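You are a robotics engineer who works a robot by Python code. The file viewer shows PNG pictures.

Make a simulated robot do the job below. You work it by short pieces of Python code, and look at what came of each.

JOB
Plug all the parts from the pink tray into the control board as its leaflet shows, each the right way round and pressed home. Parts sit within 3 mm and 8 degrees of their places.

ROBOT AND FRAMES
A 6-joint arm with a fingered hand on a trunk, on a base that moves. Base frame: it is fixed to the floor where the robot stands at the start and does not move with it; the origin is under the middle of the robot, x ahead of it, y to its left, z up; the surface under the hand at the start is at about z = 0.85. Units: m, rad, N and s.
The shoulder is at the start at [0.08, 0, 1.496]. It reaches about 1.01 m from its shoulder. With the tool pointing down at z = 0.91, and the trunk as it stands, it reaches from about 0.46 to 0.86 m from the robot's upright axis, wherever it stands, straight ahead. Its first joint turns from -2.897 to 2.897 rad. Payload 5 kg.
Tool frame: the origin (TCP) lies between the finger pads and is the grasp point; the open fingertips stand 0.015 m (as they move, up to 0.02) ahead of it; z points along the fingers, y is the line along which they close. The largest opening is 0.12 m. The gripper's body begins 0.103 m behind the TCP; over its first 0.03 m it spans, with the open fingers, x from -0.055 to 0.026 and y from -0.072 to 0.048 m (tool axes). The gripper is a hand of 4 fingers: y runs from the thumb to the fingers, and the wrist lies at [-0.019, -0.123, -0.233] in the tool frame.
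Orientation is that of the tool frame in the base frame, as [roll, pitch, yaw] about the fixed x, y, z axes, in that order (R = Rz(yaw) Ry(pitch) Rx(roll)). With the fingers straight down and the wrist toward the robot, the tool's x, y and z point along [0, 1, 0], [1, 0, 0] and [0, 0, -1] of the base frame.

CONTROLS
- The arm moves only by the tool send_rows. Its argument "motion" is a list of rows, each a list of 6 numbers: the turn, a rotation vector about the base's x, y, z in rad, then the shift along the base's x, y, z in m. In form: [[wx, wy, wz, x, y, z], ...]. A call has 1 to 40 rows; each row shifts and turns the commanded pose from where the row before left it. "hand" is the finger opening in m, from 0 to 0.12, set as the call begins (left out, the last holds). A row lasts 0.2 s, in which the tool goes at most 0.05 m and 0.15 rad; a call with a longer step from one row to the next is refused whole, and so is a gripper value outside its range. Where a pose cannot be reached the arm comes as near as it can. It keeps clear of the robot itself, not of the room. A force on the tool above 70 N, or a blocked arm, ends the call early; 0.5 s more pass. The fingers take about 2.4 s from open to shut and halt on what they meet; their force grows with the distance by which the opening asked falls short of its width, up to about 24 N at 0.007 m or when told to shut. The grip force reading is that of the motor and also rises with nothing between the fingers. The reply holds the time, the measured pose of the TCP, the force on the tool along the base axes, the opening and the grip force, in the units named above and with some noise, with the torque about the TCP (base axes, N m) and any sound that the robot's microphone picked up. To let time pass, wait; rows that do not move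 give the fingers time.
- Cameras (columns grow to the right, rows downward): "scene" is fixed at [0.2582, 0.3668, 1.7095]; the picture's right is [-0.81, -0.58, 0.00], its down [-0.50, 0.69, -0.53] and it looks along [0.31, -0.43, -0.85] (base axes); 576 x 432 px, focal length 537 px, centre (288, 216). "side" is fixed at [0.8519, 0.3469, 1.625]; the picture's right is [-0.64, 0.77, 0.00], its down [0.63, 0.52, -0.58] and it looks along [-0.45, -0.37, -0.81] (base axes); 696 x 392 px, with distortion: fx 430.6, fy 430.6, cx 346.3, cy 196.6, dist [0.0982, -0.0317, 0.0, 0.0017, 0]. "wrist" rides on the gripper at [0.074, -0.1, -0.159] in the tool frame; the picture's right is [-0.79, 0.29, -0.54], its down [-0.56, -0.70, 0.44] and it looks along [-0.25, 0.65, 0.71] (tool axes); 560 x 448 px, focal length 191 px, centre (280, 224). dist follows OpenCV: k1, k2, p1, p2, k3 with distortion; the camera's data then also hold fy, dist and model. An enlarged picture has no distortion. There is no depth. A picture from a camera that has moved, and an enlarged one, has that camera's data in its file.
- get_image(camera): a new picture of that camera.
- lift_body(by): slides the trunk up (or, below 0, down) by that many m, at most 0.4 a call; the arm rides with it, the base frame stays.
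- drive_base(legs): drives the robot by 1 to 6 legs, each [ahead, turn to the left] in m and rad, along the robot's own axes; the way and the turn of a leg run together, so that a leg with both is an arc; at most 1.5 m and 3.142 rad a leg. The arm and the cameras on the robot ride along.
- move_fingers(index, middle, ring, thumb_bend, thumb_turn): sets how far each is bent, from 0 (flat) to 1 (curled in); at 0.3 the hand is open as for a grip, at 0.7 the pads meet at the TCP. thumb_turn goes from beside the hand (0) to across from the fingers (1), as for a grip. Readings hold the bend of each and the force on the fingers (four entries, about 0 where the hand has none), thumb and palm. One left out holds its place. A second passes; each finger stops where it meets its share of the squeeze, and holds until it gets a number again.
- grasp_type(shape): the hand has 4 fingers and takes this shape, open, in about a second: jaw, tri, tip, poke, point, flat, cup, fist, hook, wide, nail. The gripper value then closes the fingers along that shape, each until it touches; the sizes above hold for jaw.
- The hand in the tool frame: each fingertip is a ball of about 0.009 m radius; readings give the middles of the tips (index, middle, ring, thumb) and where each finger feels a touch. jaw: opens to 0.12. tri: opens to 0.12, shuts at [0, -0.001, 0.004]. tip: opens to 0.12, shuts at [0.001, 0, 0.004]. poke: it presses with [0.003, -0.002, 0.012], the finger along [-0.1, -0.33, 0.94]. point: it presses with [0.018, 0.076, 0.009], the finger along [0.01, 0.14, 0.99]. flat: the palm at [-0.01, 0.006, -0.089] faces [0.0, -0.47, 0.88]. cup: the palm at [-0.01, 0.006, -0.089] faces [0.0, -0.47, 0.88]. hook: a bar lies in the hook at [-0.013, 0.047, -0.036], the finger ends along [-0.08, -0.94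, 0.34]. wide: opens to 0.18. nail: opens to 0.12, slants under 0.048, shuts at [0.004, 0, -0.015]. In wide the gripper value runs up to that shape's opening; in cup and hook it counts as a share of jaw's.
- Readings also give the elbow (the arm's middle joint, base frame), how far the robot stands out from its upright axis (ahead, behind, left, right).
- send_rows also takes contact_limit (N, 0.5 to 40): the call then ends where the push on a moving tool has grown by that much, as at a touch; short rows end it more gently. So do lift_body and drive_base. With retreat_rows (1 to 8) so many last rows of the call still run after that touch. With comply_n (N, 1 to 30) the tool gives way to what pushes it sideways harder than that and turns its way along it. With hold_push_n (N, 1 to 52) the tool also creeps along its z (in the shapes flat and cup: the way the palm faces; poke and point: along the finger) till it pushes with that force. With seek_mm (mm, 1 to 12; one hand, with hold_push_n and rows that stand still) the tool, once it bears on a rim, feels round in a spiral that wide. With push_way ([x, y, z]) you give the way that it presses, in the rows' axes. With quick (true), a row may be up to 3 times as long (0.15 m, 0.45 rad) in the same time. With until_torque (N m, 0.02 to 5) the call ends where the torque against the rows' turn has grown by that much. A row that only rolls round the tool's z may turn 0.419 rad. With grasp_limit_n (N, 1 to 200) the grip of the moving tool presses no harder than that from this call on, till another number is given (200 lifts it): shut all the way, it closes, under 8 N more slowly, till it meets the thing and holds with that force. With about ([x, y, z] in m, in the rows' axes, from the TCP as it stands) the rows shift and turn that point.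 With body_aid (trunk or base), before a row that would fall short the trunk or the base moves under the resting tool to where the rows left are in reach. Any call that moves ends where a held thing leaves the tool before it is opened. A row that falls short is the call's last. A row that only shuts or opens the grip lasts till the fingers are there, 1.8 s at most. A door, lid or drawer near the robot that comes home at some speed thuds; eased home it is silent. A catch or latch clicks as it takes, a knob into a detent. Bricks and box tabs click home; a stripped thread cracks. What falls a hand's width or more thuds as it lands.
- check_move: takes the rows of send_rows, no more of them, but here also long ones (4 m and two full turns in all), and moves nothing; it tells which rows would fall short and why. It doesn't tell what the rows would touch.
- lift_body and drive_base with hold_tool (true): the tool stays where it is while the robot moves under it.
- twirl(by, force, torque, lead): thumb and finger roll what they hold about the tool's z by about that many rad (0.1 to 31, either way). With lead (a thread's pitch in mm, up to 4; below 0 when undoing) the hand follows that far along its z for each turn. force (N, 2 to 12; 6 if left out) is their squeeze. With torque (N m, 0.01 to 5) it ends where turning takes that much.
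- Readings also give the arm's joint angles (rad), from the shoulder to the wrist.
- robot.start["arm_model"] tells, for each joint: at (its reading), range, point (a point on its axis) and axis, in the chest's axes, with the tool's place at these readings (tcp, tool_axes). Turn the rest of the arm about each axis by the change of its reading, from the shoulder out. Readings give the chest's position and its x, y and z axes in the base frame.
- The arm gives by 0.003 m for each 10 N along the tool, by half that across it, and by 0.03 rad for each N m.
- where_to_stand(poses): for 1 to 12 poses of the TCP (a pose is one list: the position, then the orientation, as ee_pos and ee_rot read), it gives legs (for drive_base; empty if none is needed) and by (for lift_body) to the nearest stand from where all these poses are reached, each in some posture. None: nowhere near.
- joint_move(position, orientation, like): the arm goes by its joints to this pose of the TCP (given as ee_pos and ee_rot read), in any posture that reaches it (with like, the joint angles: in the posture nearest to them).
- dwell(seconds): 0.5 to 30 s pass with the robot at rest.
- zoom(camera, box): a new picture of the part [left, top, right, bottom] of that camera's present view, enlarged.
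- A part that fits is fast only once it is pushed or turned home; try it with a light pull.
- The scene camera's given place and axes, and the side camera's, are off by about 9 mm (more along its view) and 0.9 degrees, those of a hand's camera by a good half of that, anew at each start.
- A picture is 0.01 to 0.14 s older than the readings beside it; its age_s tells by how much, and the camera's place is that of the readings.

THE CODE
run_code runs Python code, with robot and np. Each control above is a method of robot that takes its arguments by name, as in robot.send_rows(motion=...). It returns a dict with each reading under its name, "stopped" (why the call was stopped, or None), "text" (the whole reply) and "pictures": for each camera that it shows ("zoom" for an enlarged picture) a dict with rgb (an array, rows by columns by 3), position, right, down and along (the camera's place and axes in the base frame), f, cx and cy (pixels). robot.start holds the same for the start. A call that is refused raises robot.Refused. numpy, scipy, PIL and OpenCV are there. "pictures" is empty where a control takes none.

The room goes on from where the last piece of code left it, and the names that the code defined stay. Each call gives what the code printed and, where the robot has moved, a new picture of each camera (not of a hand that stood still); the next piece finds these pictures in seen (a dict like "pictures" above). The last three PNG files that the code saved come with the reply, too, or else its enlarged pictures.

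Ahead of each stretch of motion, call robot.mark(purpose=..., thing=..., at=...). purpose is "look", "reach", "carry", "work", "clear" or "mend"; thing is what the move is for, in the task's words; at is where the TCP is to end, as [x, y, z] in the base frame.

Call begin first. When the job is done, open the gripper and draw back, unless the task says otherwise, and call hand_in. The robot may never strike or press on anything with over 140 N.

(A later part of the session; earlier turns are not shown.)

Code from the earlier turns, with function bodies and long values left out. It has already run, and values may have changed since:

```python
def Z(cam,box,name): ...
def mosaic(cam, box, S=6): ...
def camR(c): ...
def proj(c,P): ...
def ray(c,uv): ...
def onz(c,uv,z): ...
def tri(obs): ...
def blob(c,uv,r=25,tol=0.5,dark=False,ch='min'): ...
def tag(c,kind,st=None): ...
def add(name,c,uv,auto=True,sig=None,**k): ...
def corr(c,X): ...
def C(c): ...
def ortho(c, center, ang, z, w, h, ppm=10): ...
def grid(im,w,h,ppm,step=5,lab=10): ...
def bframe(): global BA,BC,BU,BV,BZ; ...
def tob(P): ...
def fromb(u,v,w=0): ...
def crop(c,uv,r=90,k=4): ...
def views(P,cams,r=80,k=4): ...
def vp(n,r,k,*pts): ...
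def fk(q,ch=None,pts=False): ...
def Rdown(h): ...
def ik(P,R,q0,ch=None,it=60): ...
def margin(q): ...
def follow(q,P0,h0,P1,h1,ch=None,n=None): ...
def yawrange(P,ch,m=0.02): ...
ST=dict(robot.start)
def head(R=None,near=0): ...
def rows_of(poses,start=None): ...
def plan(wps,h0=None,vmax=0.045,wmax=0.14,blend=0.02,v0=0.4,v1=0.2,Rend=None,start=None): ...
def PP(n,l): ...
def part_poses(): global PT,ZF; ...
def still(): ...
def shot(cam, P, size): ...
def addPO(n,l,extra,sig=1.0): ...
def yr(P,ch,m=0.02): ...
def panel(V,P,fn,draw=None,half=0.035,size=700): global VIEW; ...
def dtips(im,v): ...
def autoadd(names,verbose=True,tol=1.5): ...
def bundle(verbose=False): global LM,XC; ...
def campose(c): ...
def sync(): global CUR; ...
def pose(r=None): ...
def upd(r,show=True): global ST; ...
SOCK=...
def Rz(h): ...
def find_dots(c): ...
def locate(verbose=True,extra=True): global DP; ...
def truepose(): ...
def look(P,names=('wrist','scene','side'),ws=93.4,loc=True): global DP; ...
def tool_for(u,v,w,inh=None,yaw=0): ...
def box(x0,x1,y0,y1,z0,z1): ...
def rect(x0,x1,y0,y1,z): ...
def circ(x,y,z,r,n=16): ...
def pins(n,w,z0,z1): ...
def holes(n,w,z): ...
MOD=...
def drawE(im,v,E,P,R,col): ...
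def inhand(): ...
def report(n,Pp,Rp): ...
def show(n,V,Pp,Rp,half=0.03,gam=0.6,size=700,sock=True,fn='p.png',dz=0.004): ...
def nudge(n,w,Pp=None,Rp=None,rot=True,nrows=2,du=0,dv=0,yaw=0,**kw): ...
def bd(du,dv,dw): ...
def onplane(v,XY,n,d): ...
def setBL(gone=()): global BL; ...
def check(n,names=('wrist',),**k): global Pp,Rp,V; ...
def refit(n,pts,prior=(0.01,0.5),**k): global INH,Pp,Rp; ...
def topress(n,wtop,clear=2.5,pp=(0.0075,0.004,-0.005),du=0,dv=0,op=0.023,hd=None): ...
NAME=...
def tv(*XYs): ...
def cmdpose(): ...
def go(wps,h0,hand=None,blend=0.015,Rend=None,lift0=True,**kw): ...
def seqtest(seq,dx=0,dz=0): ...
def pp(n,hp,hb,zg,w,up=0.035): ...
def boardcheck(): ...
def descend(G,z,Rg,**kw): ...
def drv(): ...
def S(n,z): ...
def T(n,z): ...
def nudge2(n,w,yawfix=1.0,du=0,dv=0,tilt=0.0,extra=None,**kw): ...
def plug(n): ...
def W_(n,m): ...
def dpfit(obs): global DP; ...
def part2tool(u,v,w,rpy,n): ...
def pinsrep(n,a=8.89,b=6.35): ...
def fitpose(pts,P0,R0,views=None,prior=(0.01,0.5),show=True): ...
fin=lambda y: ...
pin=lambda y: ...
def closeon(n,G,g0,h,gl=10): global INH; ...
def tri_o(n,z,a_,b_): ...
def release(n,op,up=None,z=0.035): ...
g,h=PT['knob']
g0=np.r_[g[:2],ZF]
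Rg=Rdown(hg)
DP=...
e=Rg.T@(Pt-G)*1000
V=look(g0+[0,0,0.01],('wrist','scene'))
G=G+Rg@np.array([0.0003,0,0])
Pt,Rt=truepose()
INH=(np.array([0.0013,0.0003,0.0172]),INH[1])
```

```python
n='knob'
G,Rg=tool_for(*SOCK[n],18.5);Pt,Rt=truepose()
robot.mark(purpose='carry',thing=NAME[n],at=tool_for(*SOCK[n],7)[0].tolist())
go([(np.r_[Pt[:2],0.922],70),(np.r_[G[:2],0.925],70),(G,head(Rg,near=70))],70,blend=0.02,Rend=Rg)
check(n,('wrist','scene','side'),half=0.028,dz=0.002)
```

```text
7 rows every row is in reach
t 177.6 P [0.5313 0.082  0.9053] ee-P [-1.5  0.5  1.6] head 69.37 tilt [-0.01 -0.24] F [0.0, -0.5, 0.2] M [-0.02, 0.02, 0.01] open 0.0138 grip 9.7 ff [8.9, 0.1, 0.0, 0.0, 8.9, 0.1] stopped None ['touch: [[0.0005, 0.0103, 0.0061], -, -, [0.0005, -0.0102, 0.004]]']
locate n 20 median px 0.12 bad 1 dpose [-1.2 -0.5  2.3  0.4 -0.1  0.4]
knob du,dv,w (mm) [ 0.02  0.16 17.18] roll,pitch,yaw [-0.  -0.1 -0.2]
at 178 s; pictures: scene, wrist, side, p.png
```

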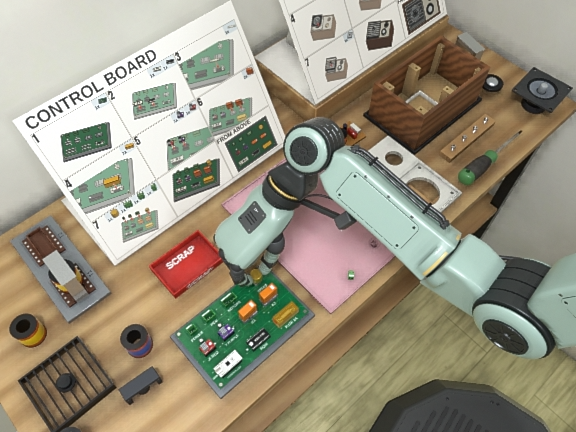

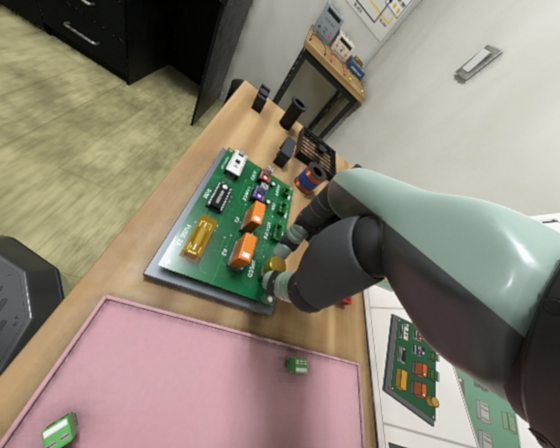

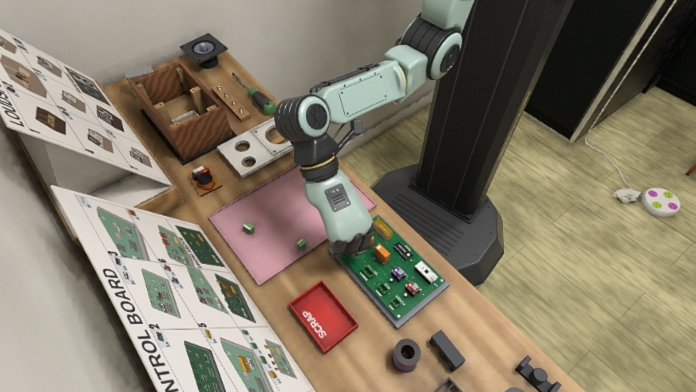

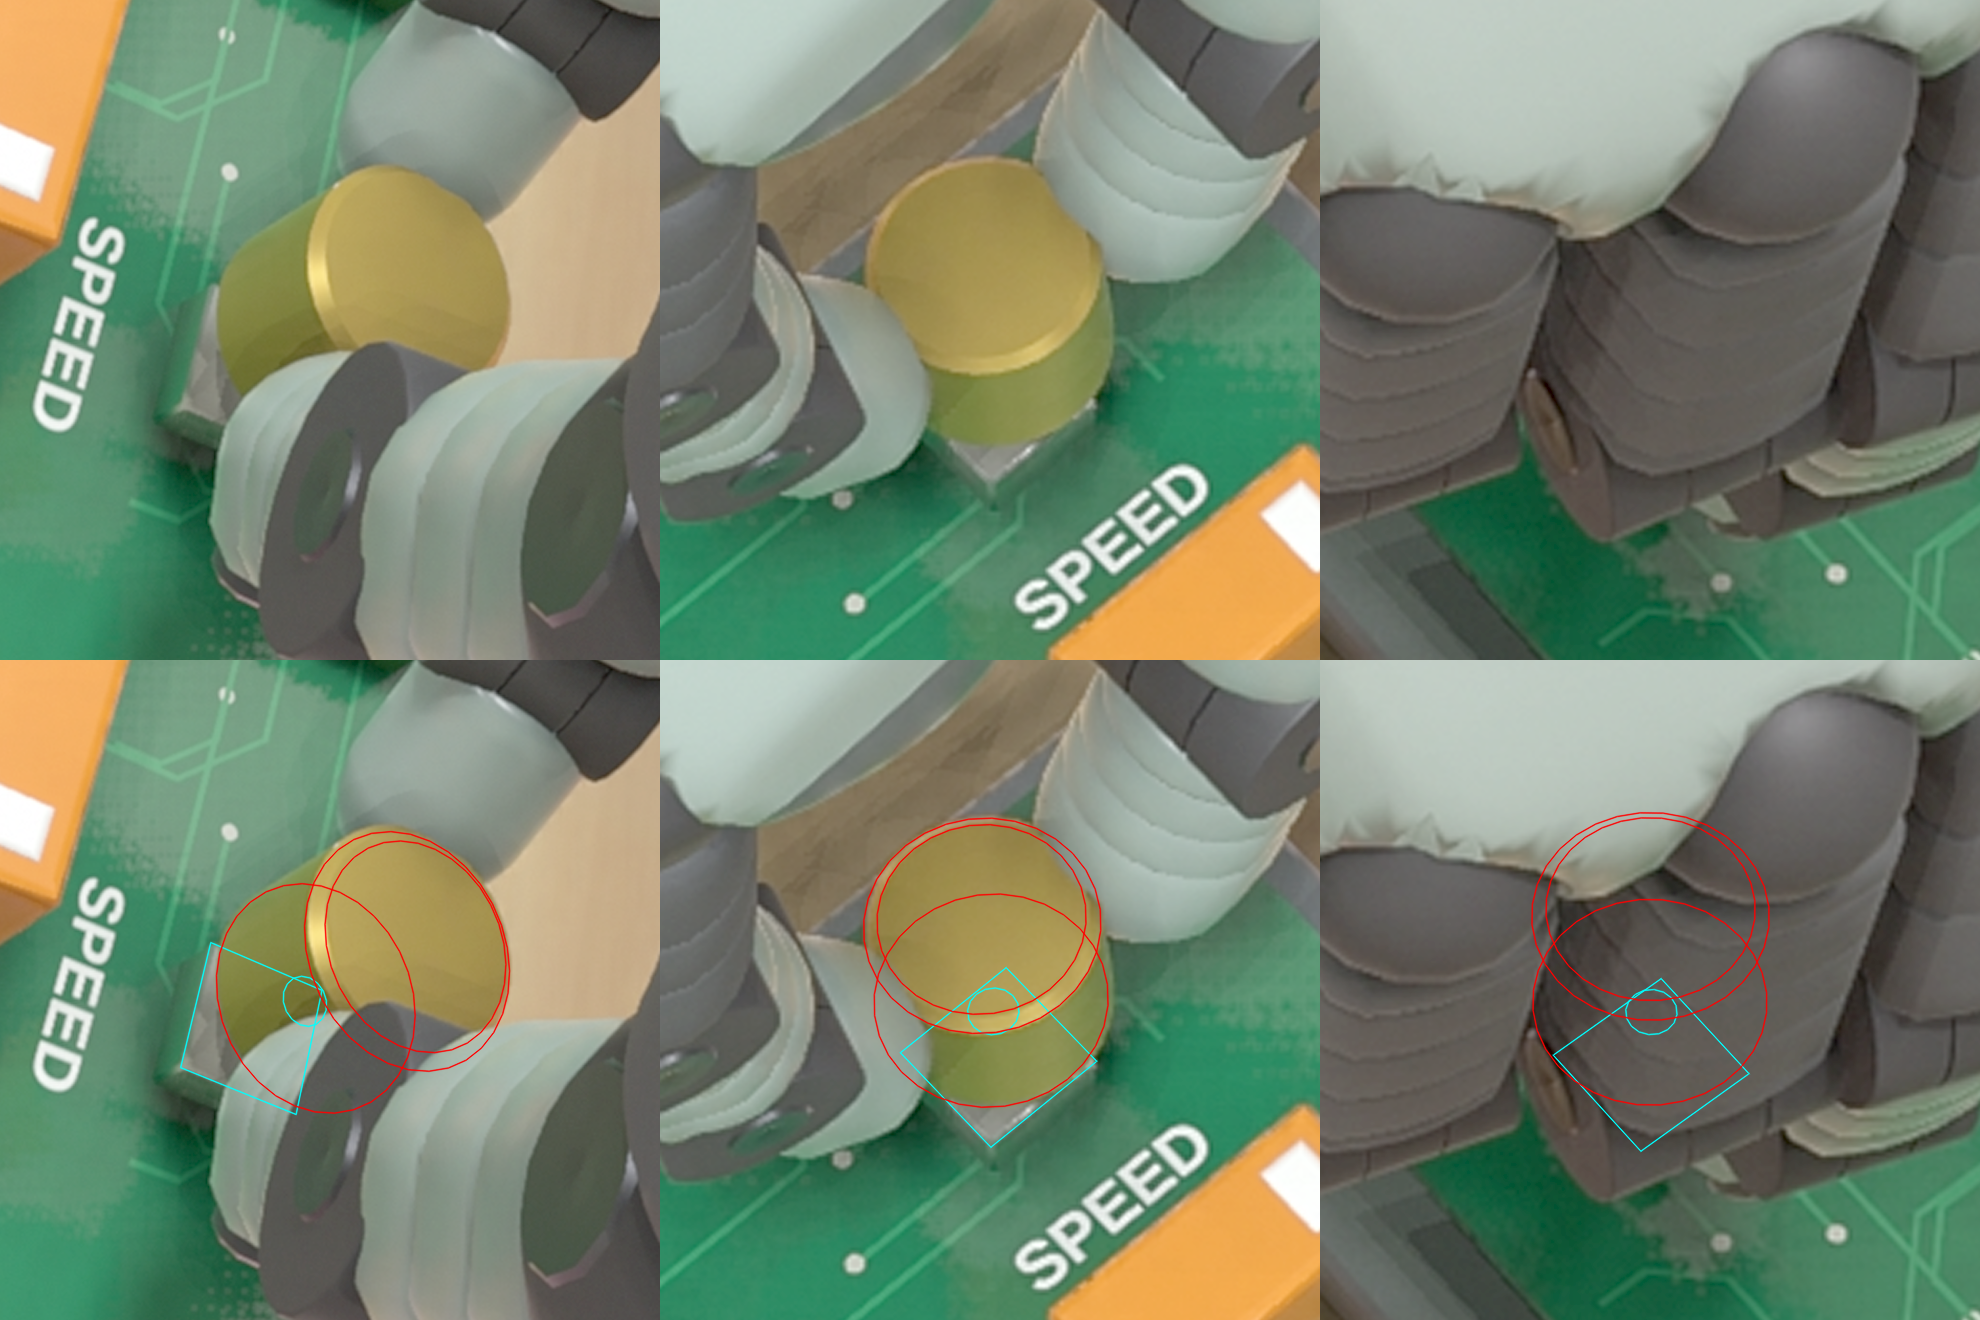

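```python
check(n,('wrist','scene'),half=0.019,dz=0.005)
```

```text
locate n 20 median px 0.12 bad 1 dpose [-1.3 -0.5  2.3  0.4 -0.1  0.4]
knob du,dv,w (mm) [ 0.02  0.16 17.18] roll,pitch,yaw [-0.  -0.1 -0.2]
at 178 s; pictures: p.png
```

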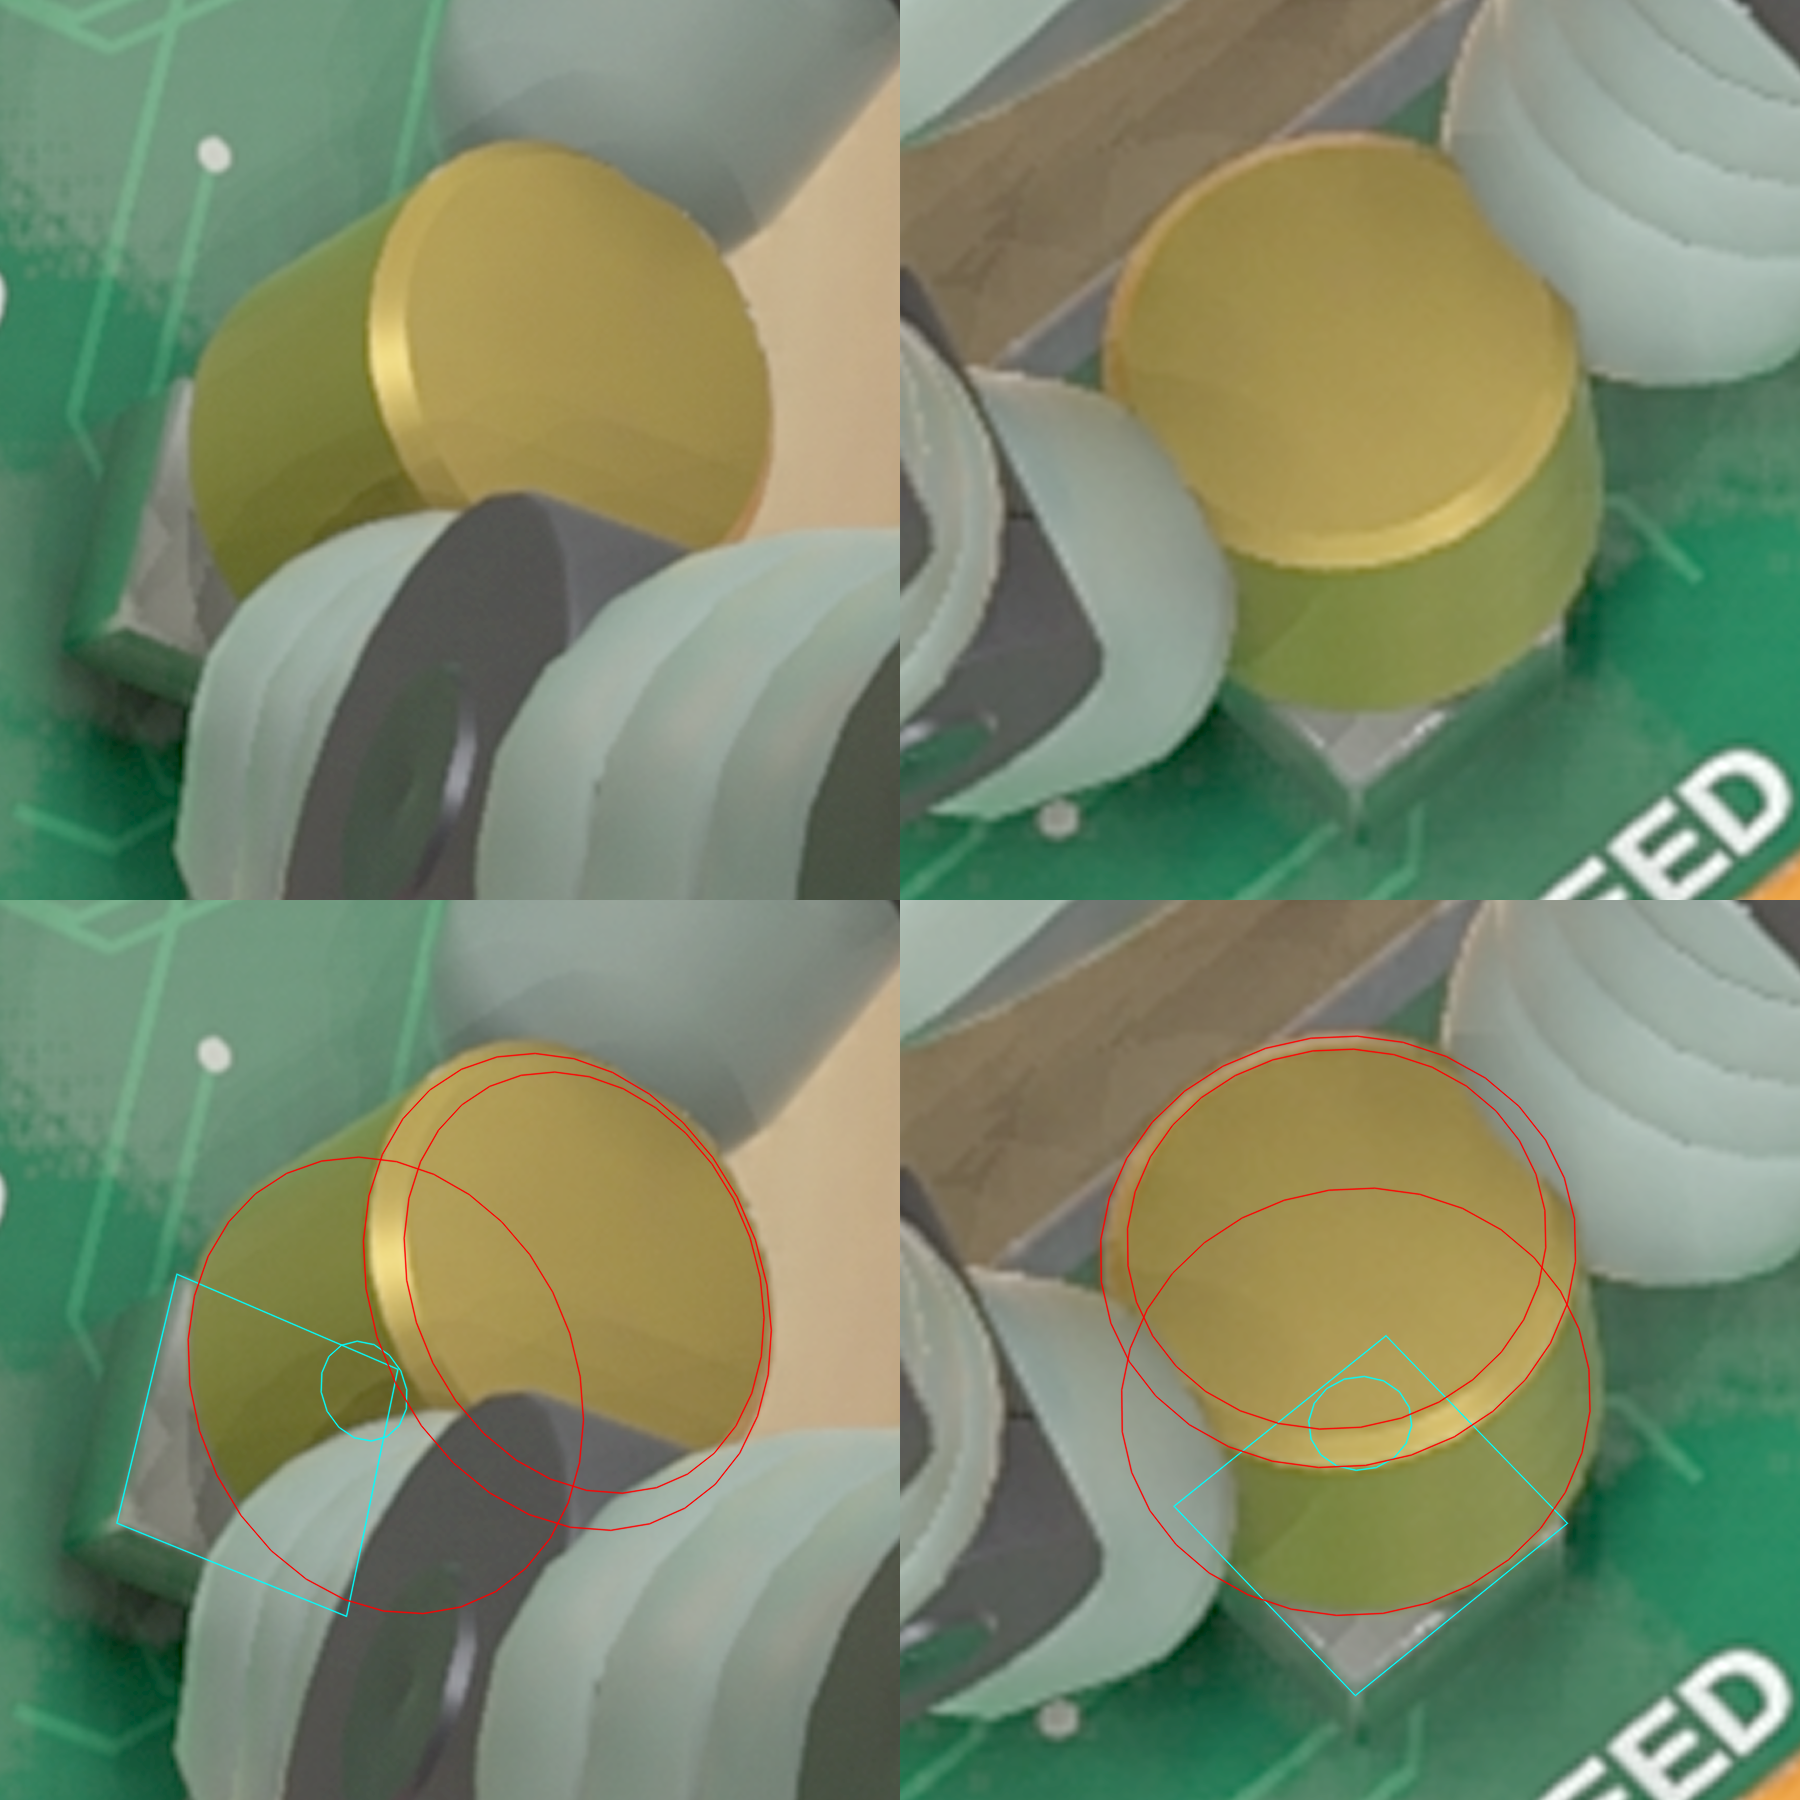

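```python
robot.mark(purpose='work',thing=NAME[n],at=tool_for(*SOCK[n],6.5)[0].tolist())
upd(robot.send_rows(motion=[bd(0,-0.1,-2.5),bd(0,0,-2.5),bd(0,0,-2.5),bd(0,0,-2.0)],contact_limit=6))
check(n,('wrist','scene'),half=0.022,dz=0.005)
```

```text
t 178.6 P [0.5308 0.084  0.8965] ee-P [ 0.5 -1.8  0.3] head 69.40 tilt [-0.06 -0.4 ] F [0.0, 0.0, 0.2] M [0.03, -0.02, -0.01] open 0.0138 grip 10.2 ff [8.7, 0.0, 0.1, 0.0, 9.0, 0.0] stopped None ['touch: [[0.0008, 0.0098, 0.0051], -, -, [0.0016, -0.0106, 0.0041]]']
locate n 21 median px 0.15 bad 3 dpose [ 1.  -0.5  0.2  1.  -1.7  0.6]
knob du,dv,w (mm) [-0.36  0.03  8.66] roll,pitch,yaw [-0.1 -0.1 -0.3]
at 179 s; pictures: scene, wrist, side, p.png
```

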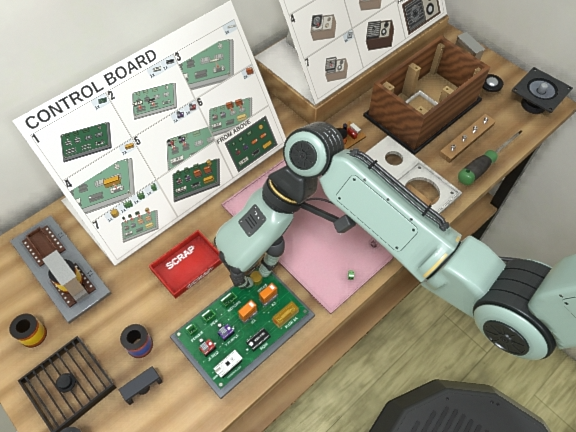

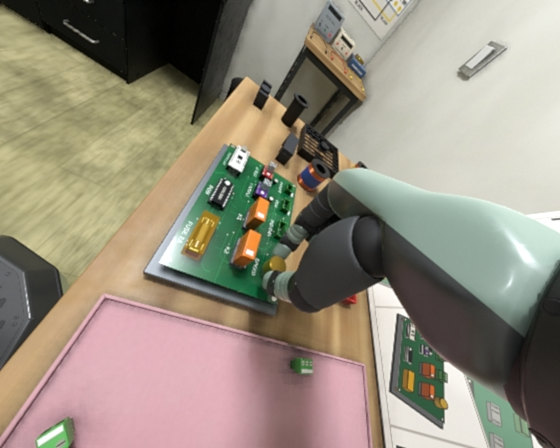

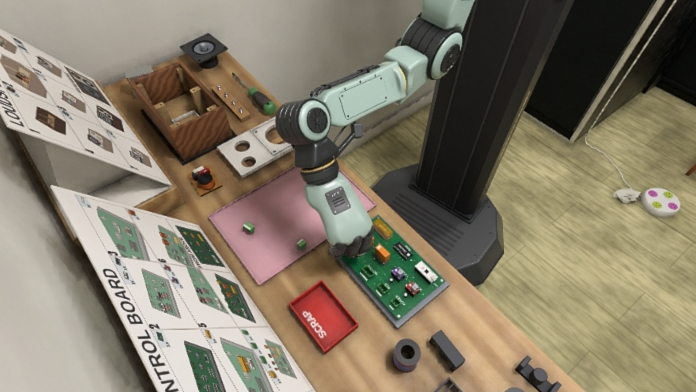

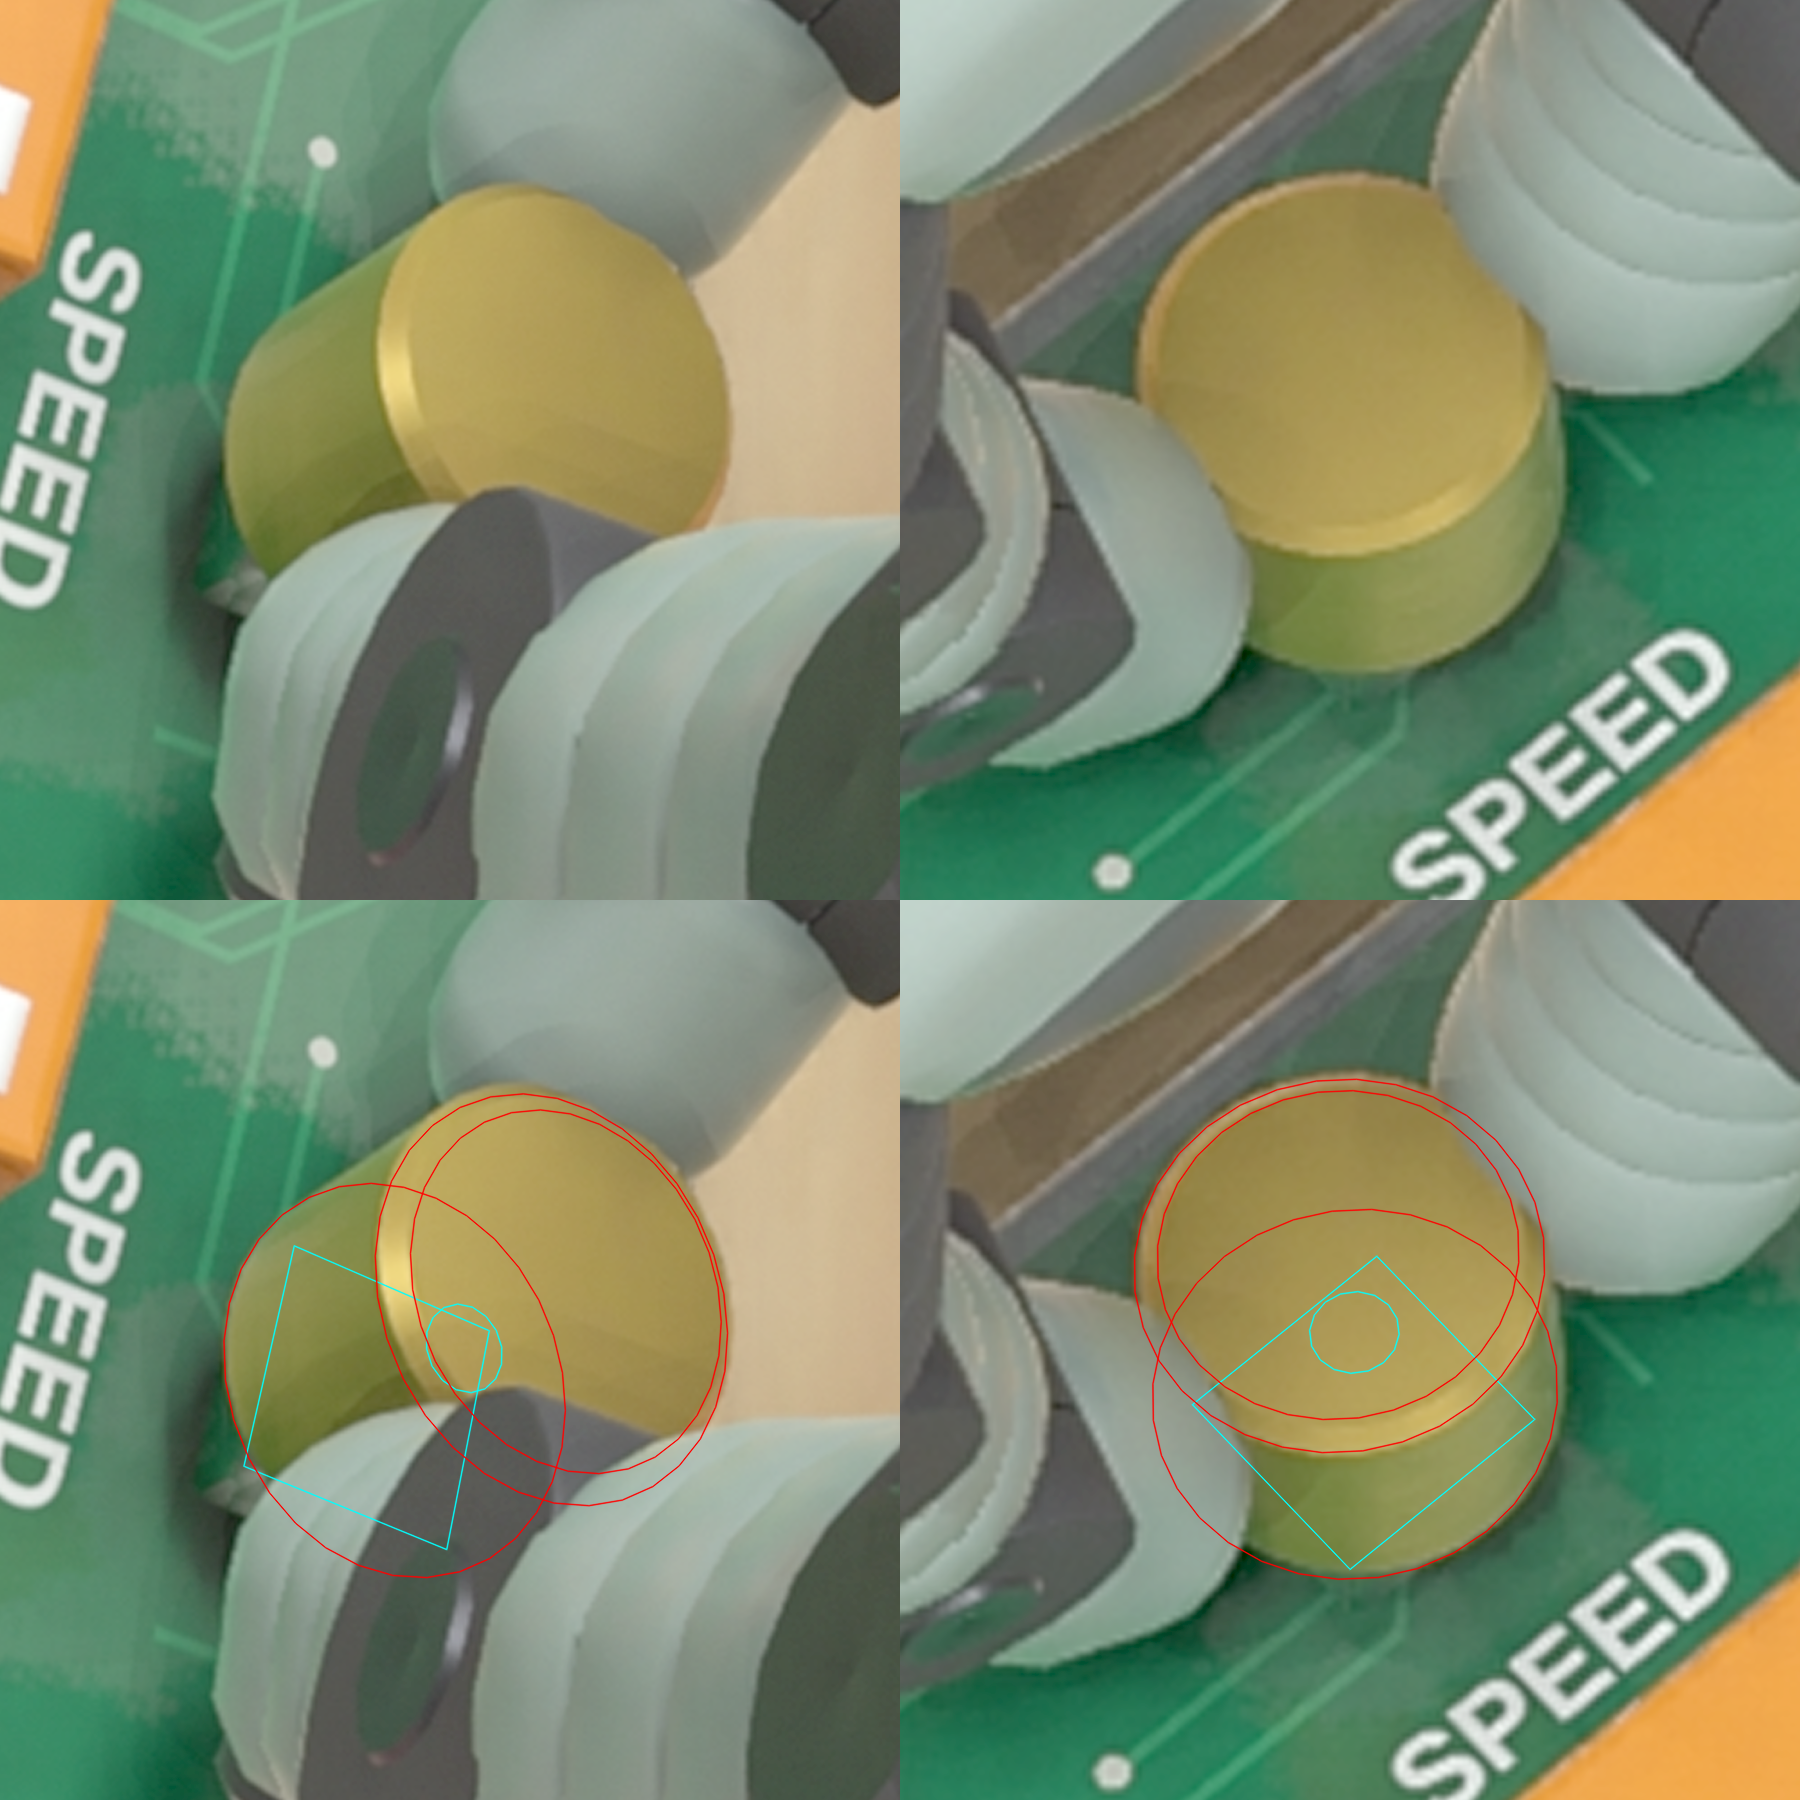

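```python
upd(robot.send_rows(motion=[bd(0.2,0,-2.0),bd(0,0,-2.0),bd(0,0,-2.0),bd(0,0,-1.5),bd(0,0,-1.0)],contact_limit=15,grasp_limit_n=15,hand=0.0))
check(n,('wrist','scene'),half=0.022,dz=0.005)
```

```text
t 179.9 P [0.532  0.0824 0.8944] ee-P [ 0.2  1.  -0.6] head 69.48 tilt [ 0.17 -0.14] F [-0.8, 0.4, 8.8] M [0.01, -0.02, 0.05] open 0.014 grip 15.2 ff [15.4, 0.0, 0.0, 0.0, 16.0, 0.0] stopped None ['touch: [[0.0009, 0.0092, 0.0044], -, -, [0.0013, -0.0094, 0.0027]]', 'heard: snap']
locate n 19 median px 0.10 bad 1 dpose [-2.   0.3 -0.5  0.3 -0.4 -1.2]
knob du,dv,w (mm) [-0.17  0.7   4.71] roll,pitch,yaw [ 0.1  0.  -0.2]
at 180 s; pictures: scene, wrist, side, p.png
```

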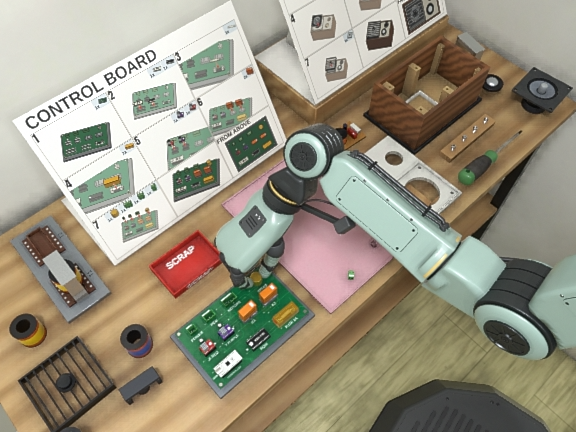

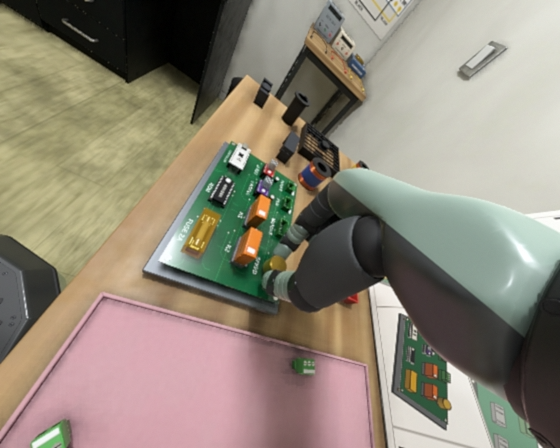

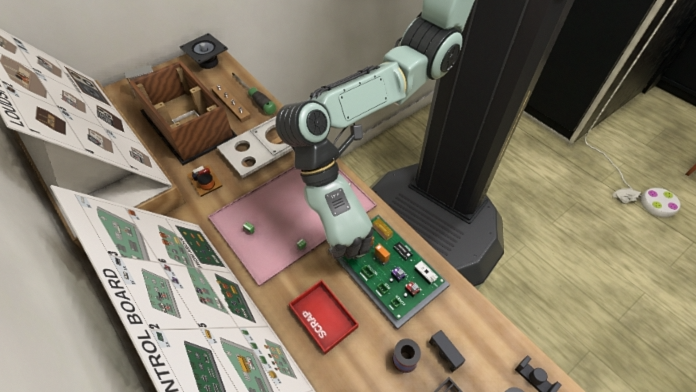

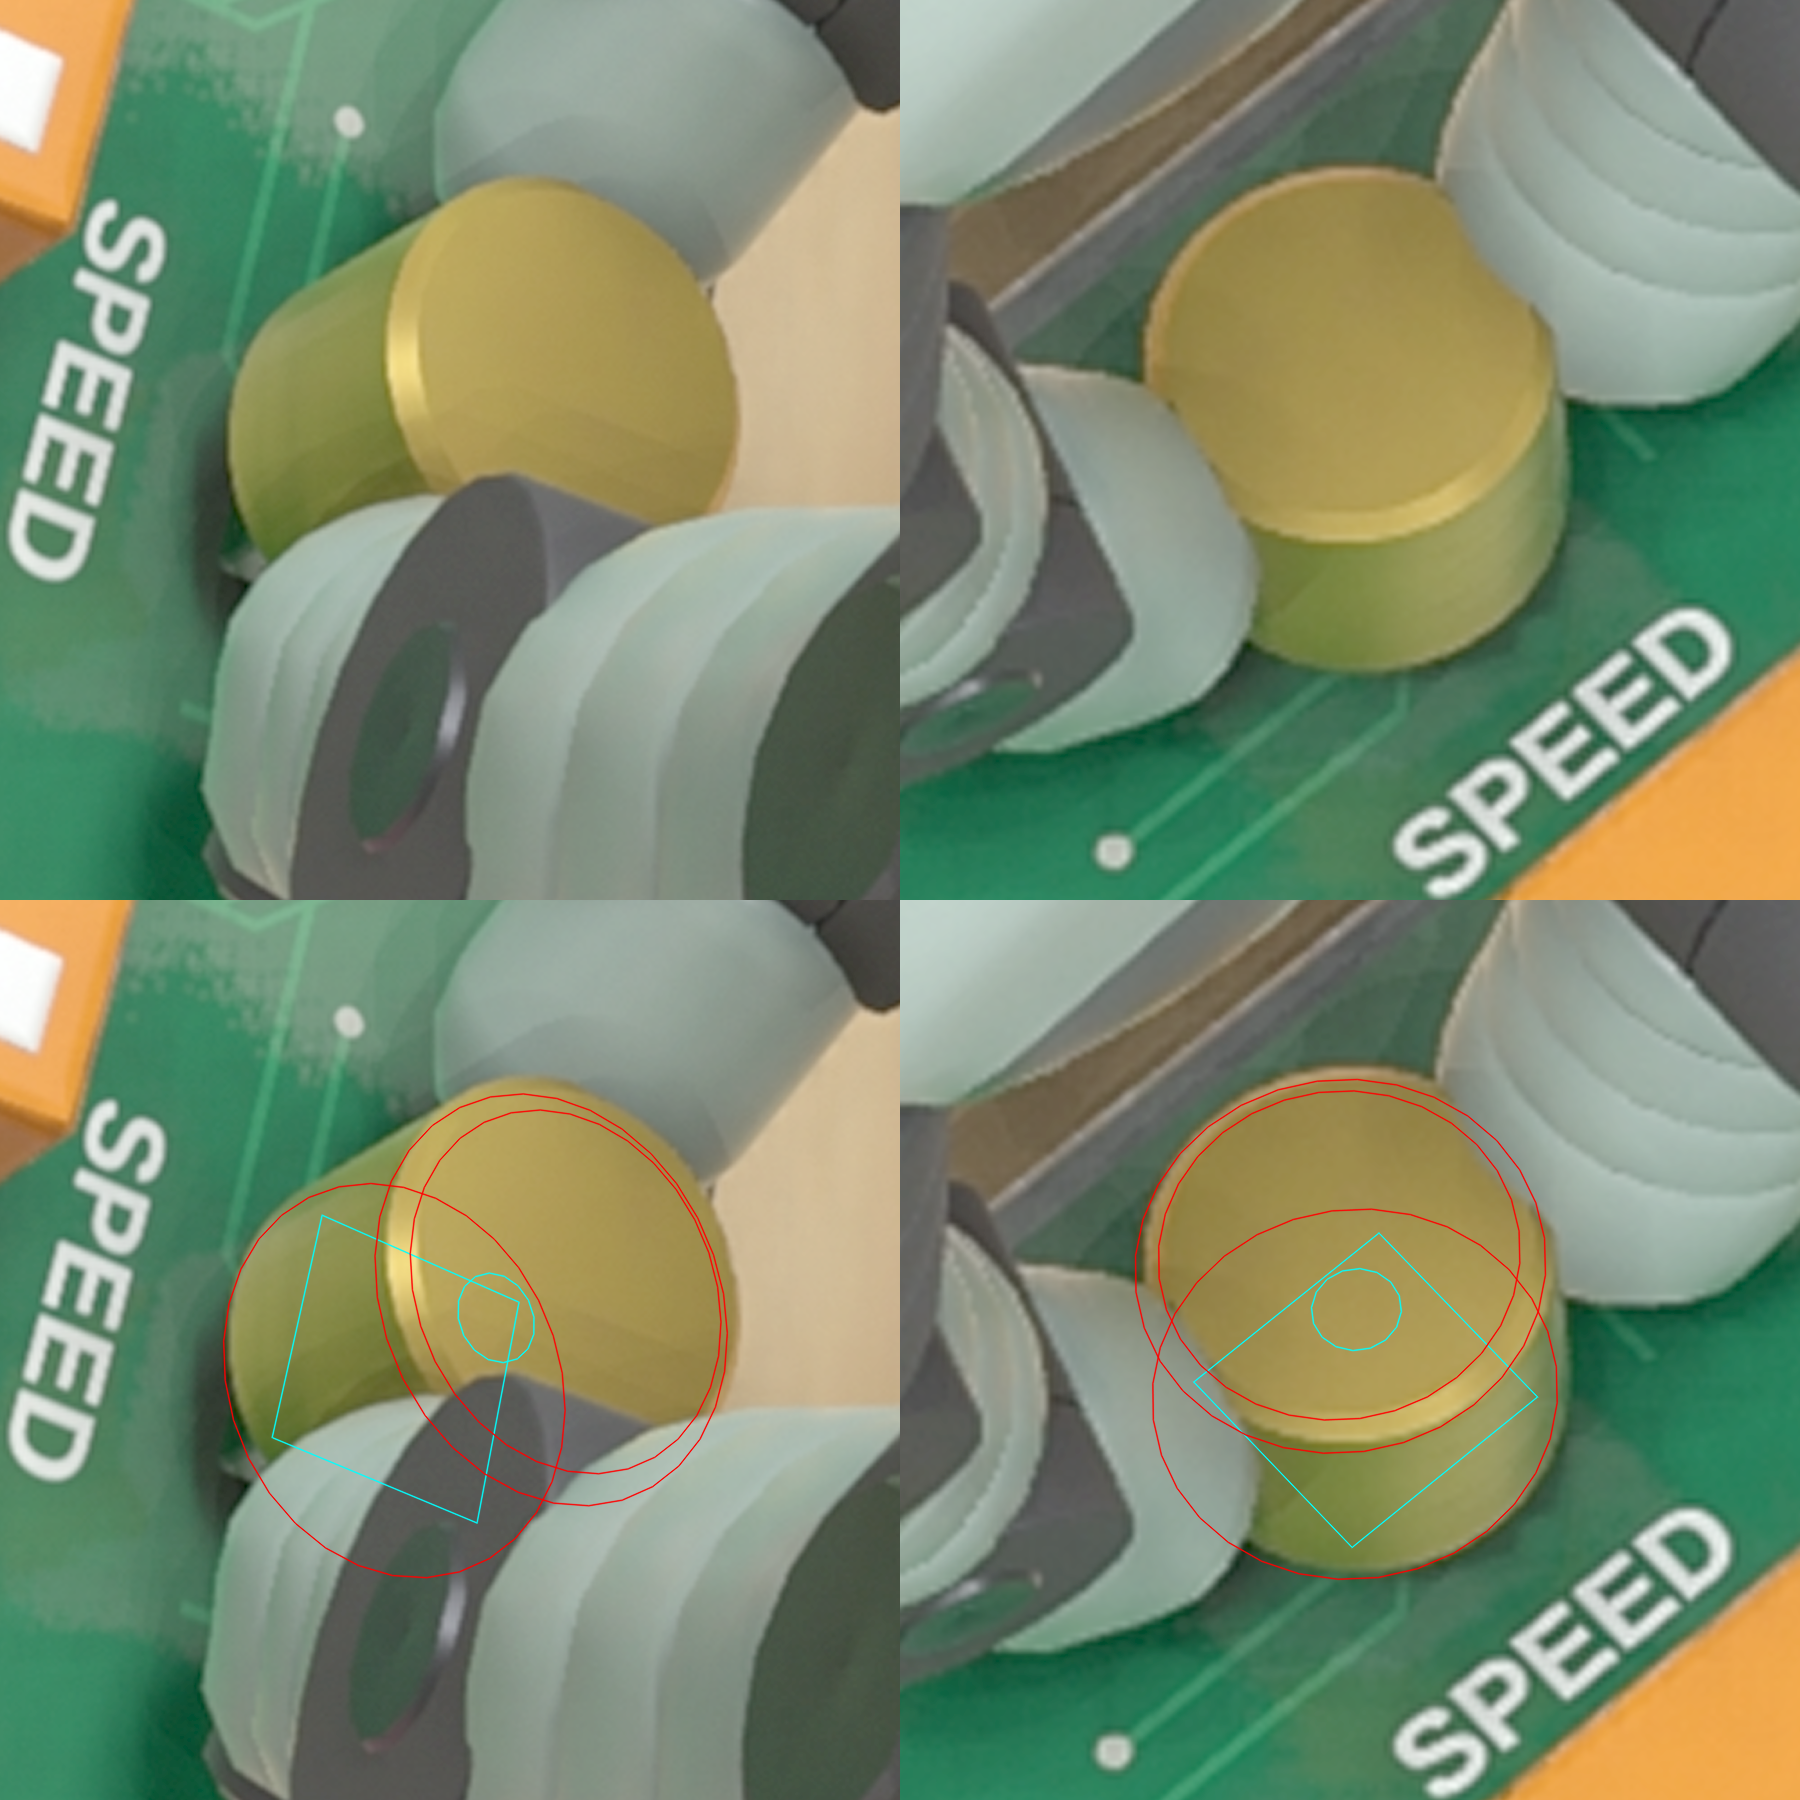

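```python
for dz in (0,-0.015,-0.025,-0.035,-0.05):
    print(dz)
    print(' p4',seqtest([(S('knob',0.925),70),(T('p4',0.92),88),(T('p4',0.873),92),(T('p4',0.925),92),(S('p4',0.93),76),(S('p4',0.89),76),(S('p4',0.93),76)],0,dz))
    print(' p2',seqtest([(S('p4',0.93),70),(T('p2',0.92),28),(T('p2',0.873),28),(T('p2',0.935),28),(S('p2',0.935),-90),(S('p2',0.91),-105),(S('p2',0.89),-105),(S('p2',0.915),-105)],0,dz))
    print(' p3',seqtest([(S('p2',0.91),-105),(S('p2',0.94),-95),(T('p3',0.93),-95),(T('p3',0.873),-99),(T('p3',0.93),-95),(S('p3',0.93),-15),(S('p3',0.89),-15)],0,dz))
print(PT['p2'],PT['p3'],PT['p4'])
```

```text
0
 p4 would fall short: row 3 (row 3: the arm is stretched; short by 0.012 m and 0.017 rad; another posture of the arm reaches the last pose; with body_aid the robot looks for 
 p2 every row is in reach
 p3 every row is in reach
-0.015
 p4 every row is in reach
 p2 every row is in reach
 p3 would fall short: row 3, 4 (row 3: joint 5 at its end (1 is at the shoulder); short by 0.02 m and 0.105 rad; another posture of the arm reaches the last pose; with body_a
-0.025
 p4 every row is in reach
 p2 would fall short: row 6, 7, 9 (row 6: joint 5 at its end (1 is at the shoulder); short by 0.018 m and 0.14 rad; the last pose is in reach with the trunk moved by 0.05 m; 
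 p3 would fall short: row 3, 4 (row 3: joint 5 at its end (1 is at the shoulder); short by 0.031 m and 0.175 rad; another posture of the arm reaches the last pose; with body_
-0.035
 p4 every row is in reach
 p2 would fall short: row 6, 7, 8, 9 (row 6: joint 5 at its end (1 is at the shoulder); short by 0.03 m and 0.209 rad; the last pose is in reach with the trunk moved by 0.05 
 p3 would fall short: row 2, 3, 4 (row 2: joint 5 at its end (1 is at the shoulder); short by 0.009 m and 0.209 rad; another posture of the arm reaches the last pose; with bo
-0.05
 p4 every row is in reach
 p2 would fall short: row 6, 7, 8, 9 (row 6: joint 5 at its end (1 is at the shoulder); short by 0.04 m and 0.297 rad; the last pose is in reach with the trunk moved by 0.05 
 p3 would fall short: row 2, 3, 4 (row 2: joint 5 at its end (1 is at the shoulder); short by 0.015 m and 0.297 rad; another posture of the arm reaches the last pose; with bo
(array([ 0.407 , -0.0273,  0.873 ]), np.float64(31.326249014437465)) (array([ 0.5785, -0.0054,  0.8732]), np.float64(-186.18678221490313)) (array([ 0.6185, -0.1168,  0.8733]), np.float64(-85.34080656572318))
at 180 s; pictures: scene, wrist, side
```

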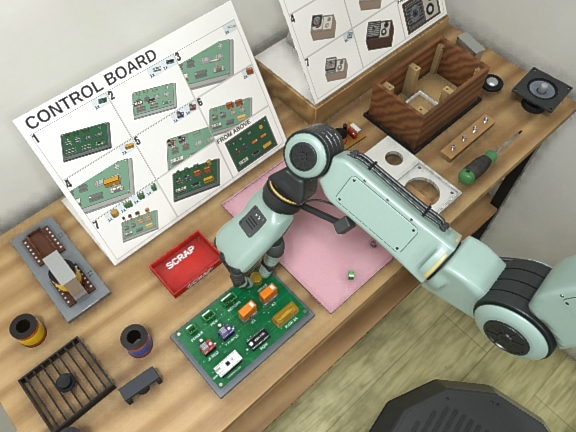

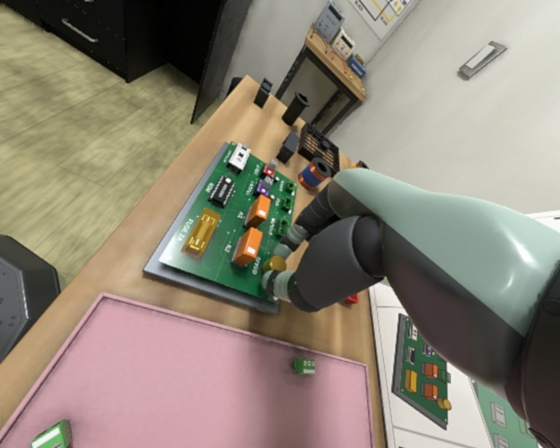

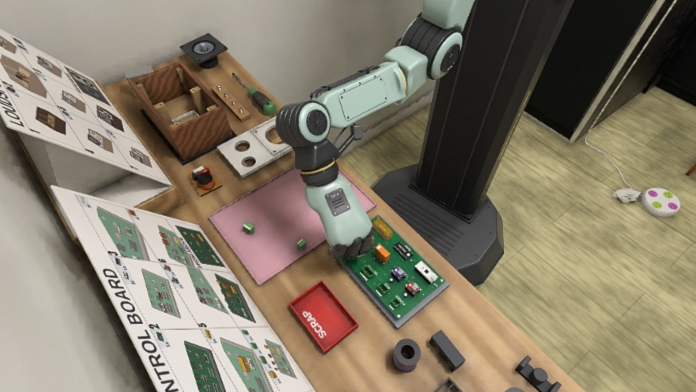

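```python
release('knob',0.034)
DP=np.zeros(6)
n='p4';hh=PT[n][1]+180-3;Rg=Rdown(hh);g0=np.r_[PT[n][0][:2],ZF]
G=np.r_[PT[n][0][:2],0.873]-Rg@[0.001,-0.0006,0]
Pt,Rt=truepose()
robot.mark(purpose='reach',thing=NAME[n],at=G.tolist())
go([(np.r_[Pt[:2],0.928],70),(G+[0,0,0.058],hh)],70,hand=0.034,blend=0.018)
upd(robot.lift_body(by=-0.03))
V=look(g0+[0,0,0.012]);Pp,Rp=g0,Rz(PT[n][1]);show(n,V,Pp,Rp,half=0.03,size=660,sock=False,dz=0.012)
```

```text
t 180.9 P [0.5307 0.082  0.8944] ee-P [ 0.3  0.7 -0.8] head 69.36 tilt [-0.02 -0.31] F [0.6, 0.0, 0.5] M [0.0, 0.01, 0.01] open 0.028 grip 0.1 ff [0.0, 0.0, 0.0, 0.0, 0.0, 0.0] stopped None []
8 rows every row is in reach
t 183.0 P [ 0.621  -0.1164  0.9304] ee-P [-0.2  1.   0.8] head 91.64 tilt [-0.12  0.02] F [0.1, -0.1, 0.1] M [-0.01, 0.04, 0.02] open 0.033 grip 0.1 ff [0.1, 0.0, 0.0, 0.1, 0.0, 0.0] stopped None []
t 184.0 P [ 0.6213 -0.1164  0.9008] ee-P [-0.6  0.6  0.9] head 92.00 tilt [-0.06 -0.05] F [0.4, 0.7, -0.2] M [0.01, -0.01, 0.03] open 0.033 grip 0.0 ff [0.0, 0.0, 0.0, 0.1, 0.0, 0.0] stopped None []
locate n 6 median px 0.29 bad 1 dpose [ 0.1 -2.3 -0.3  0.4 -0.3 -0.2]
at 184 s; pictures: scene, wrist, side, p.png
```

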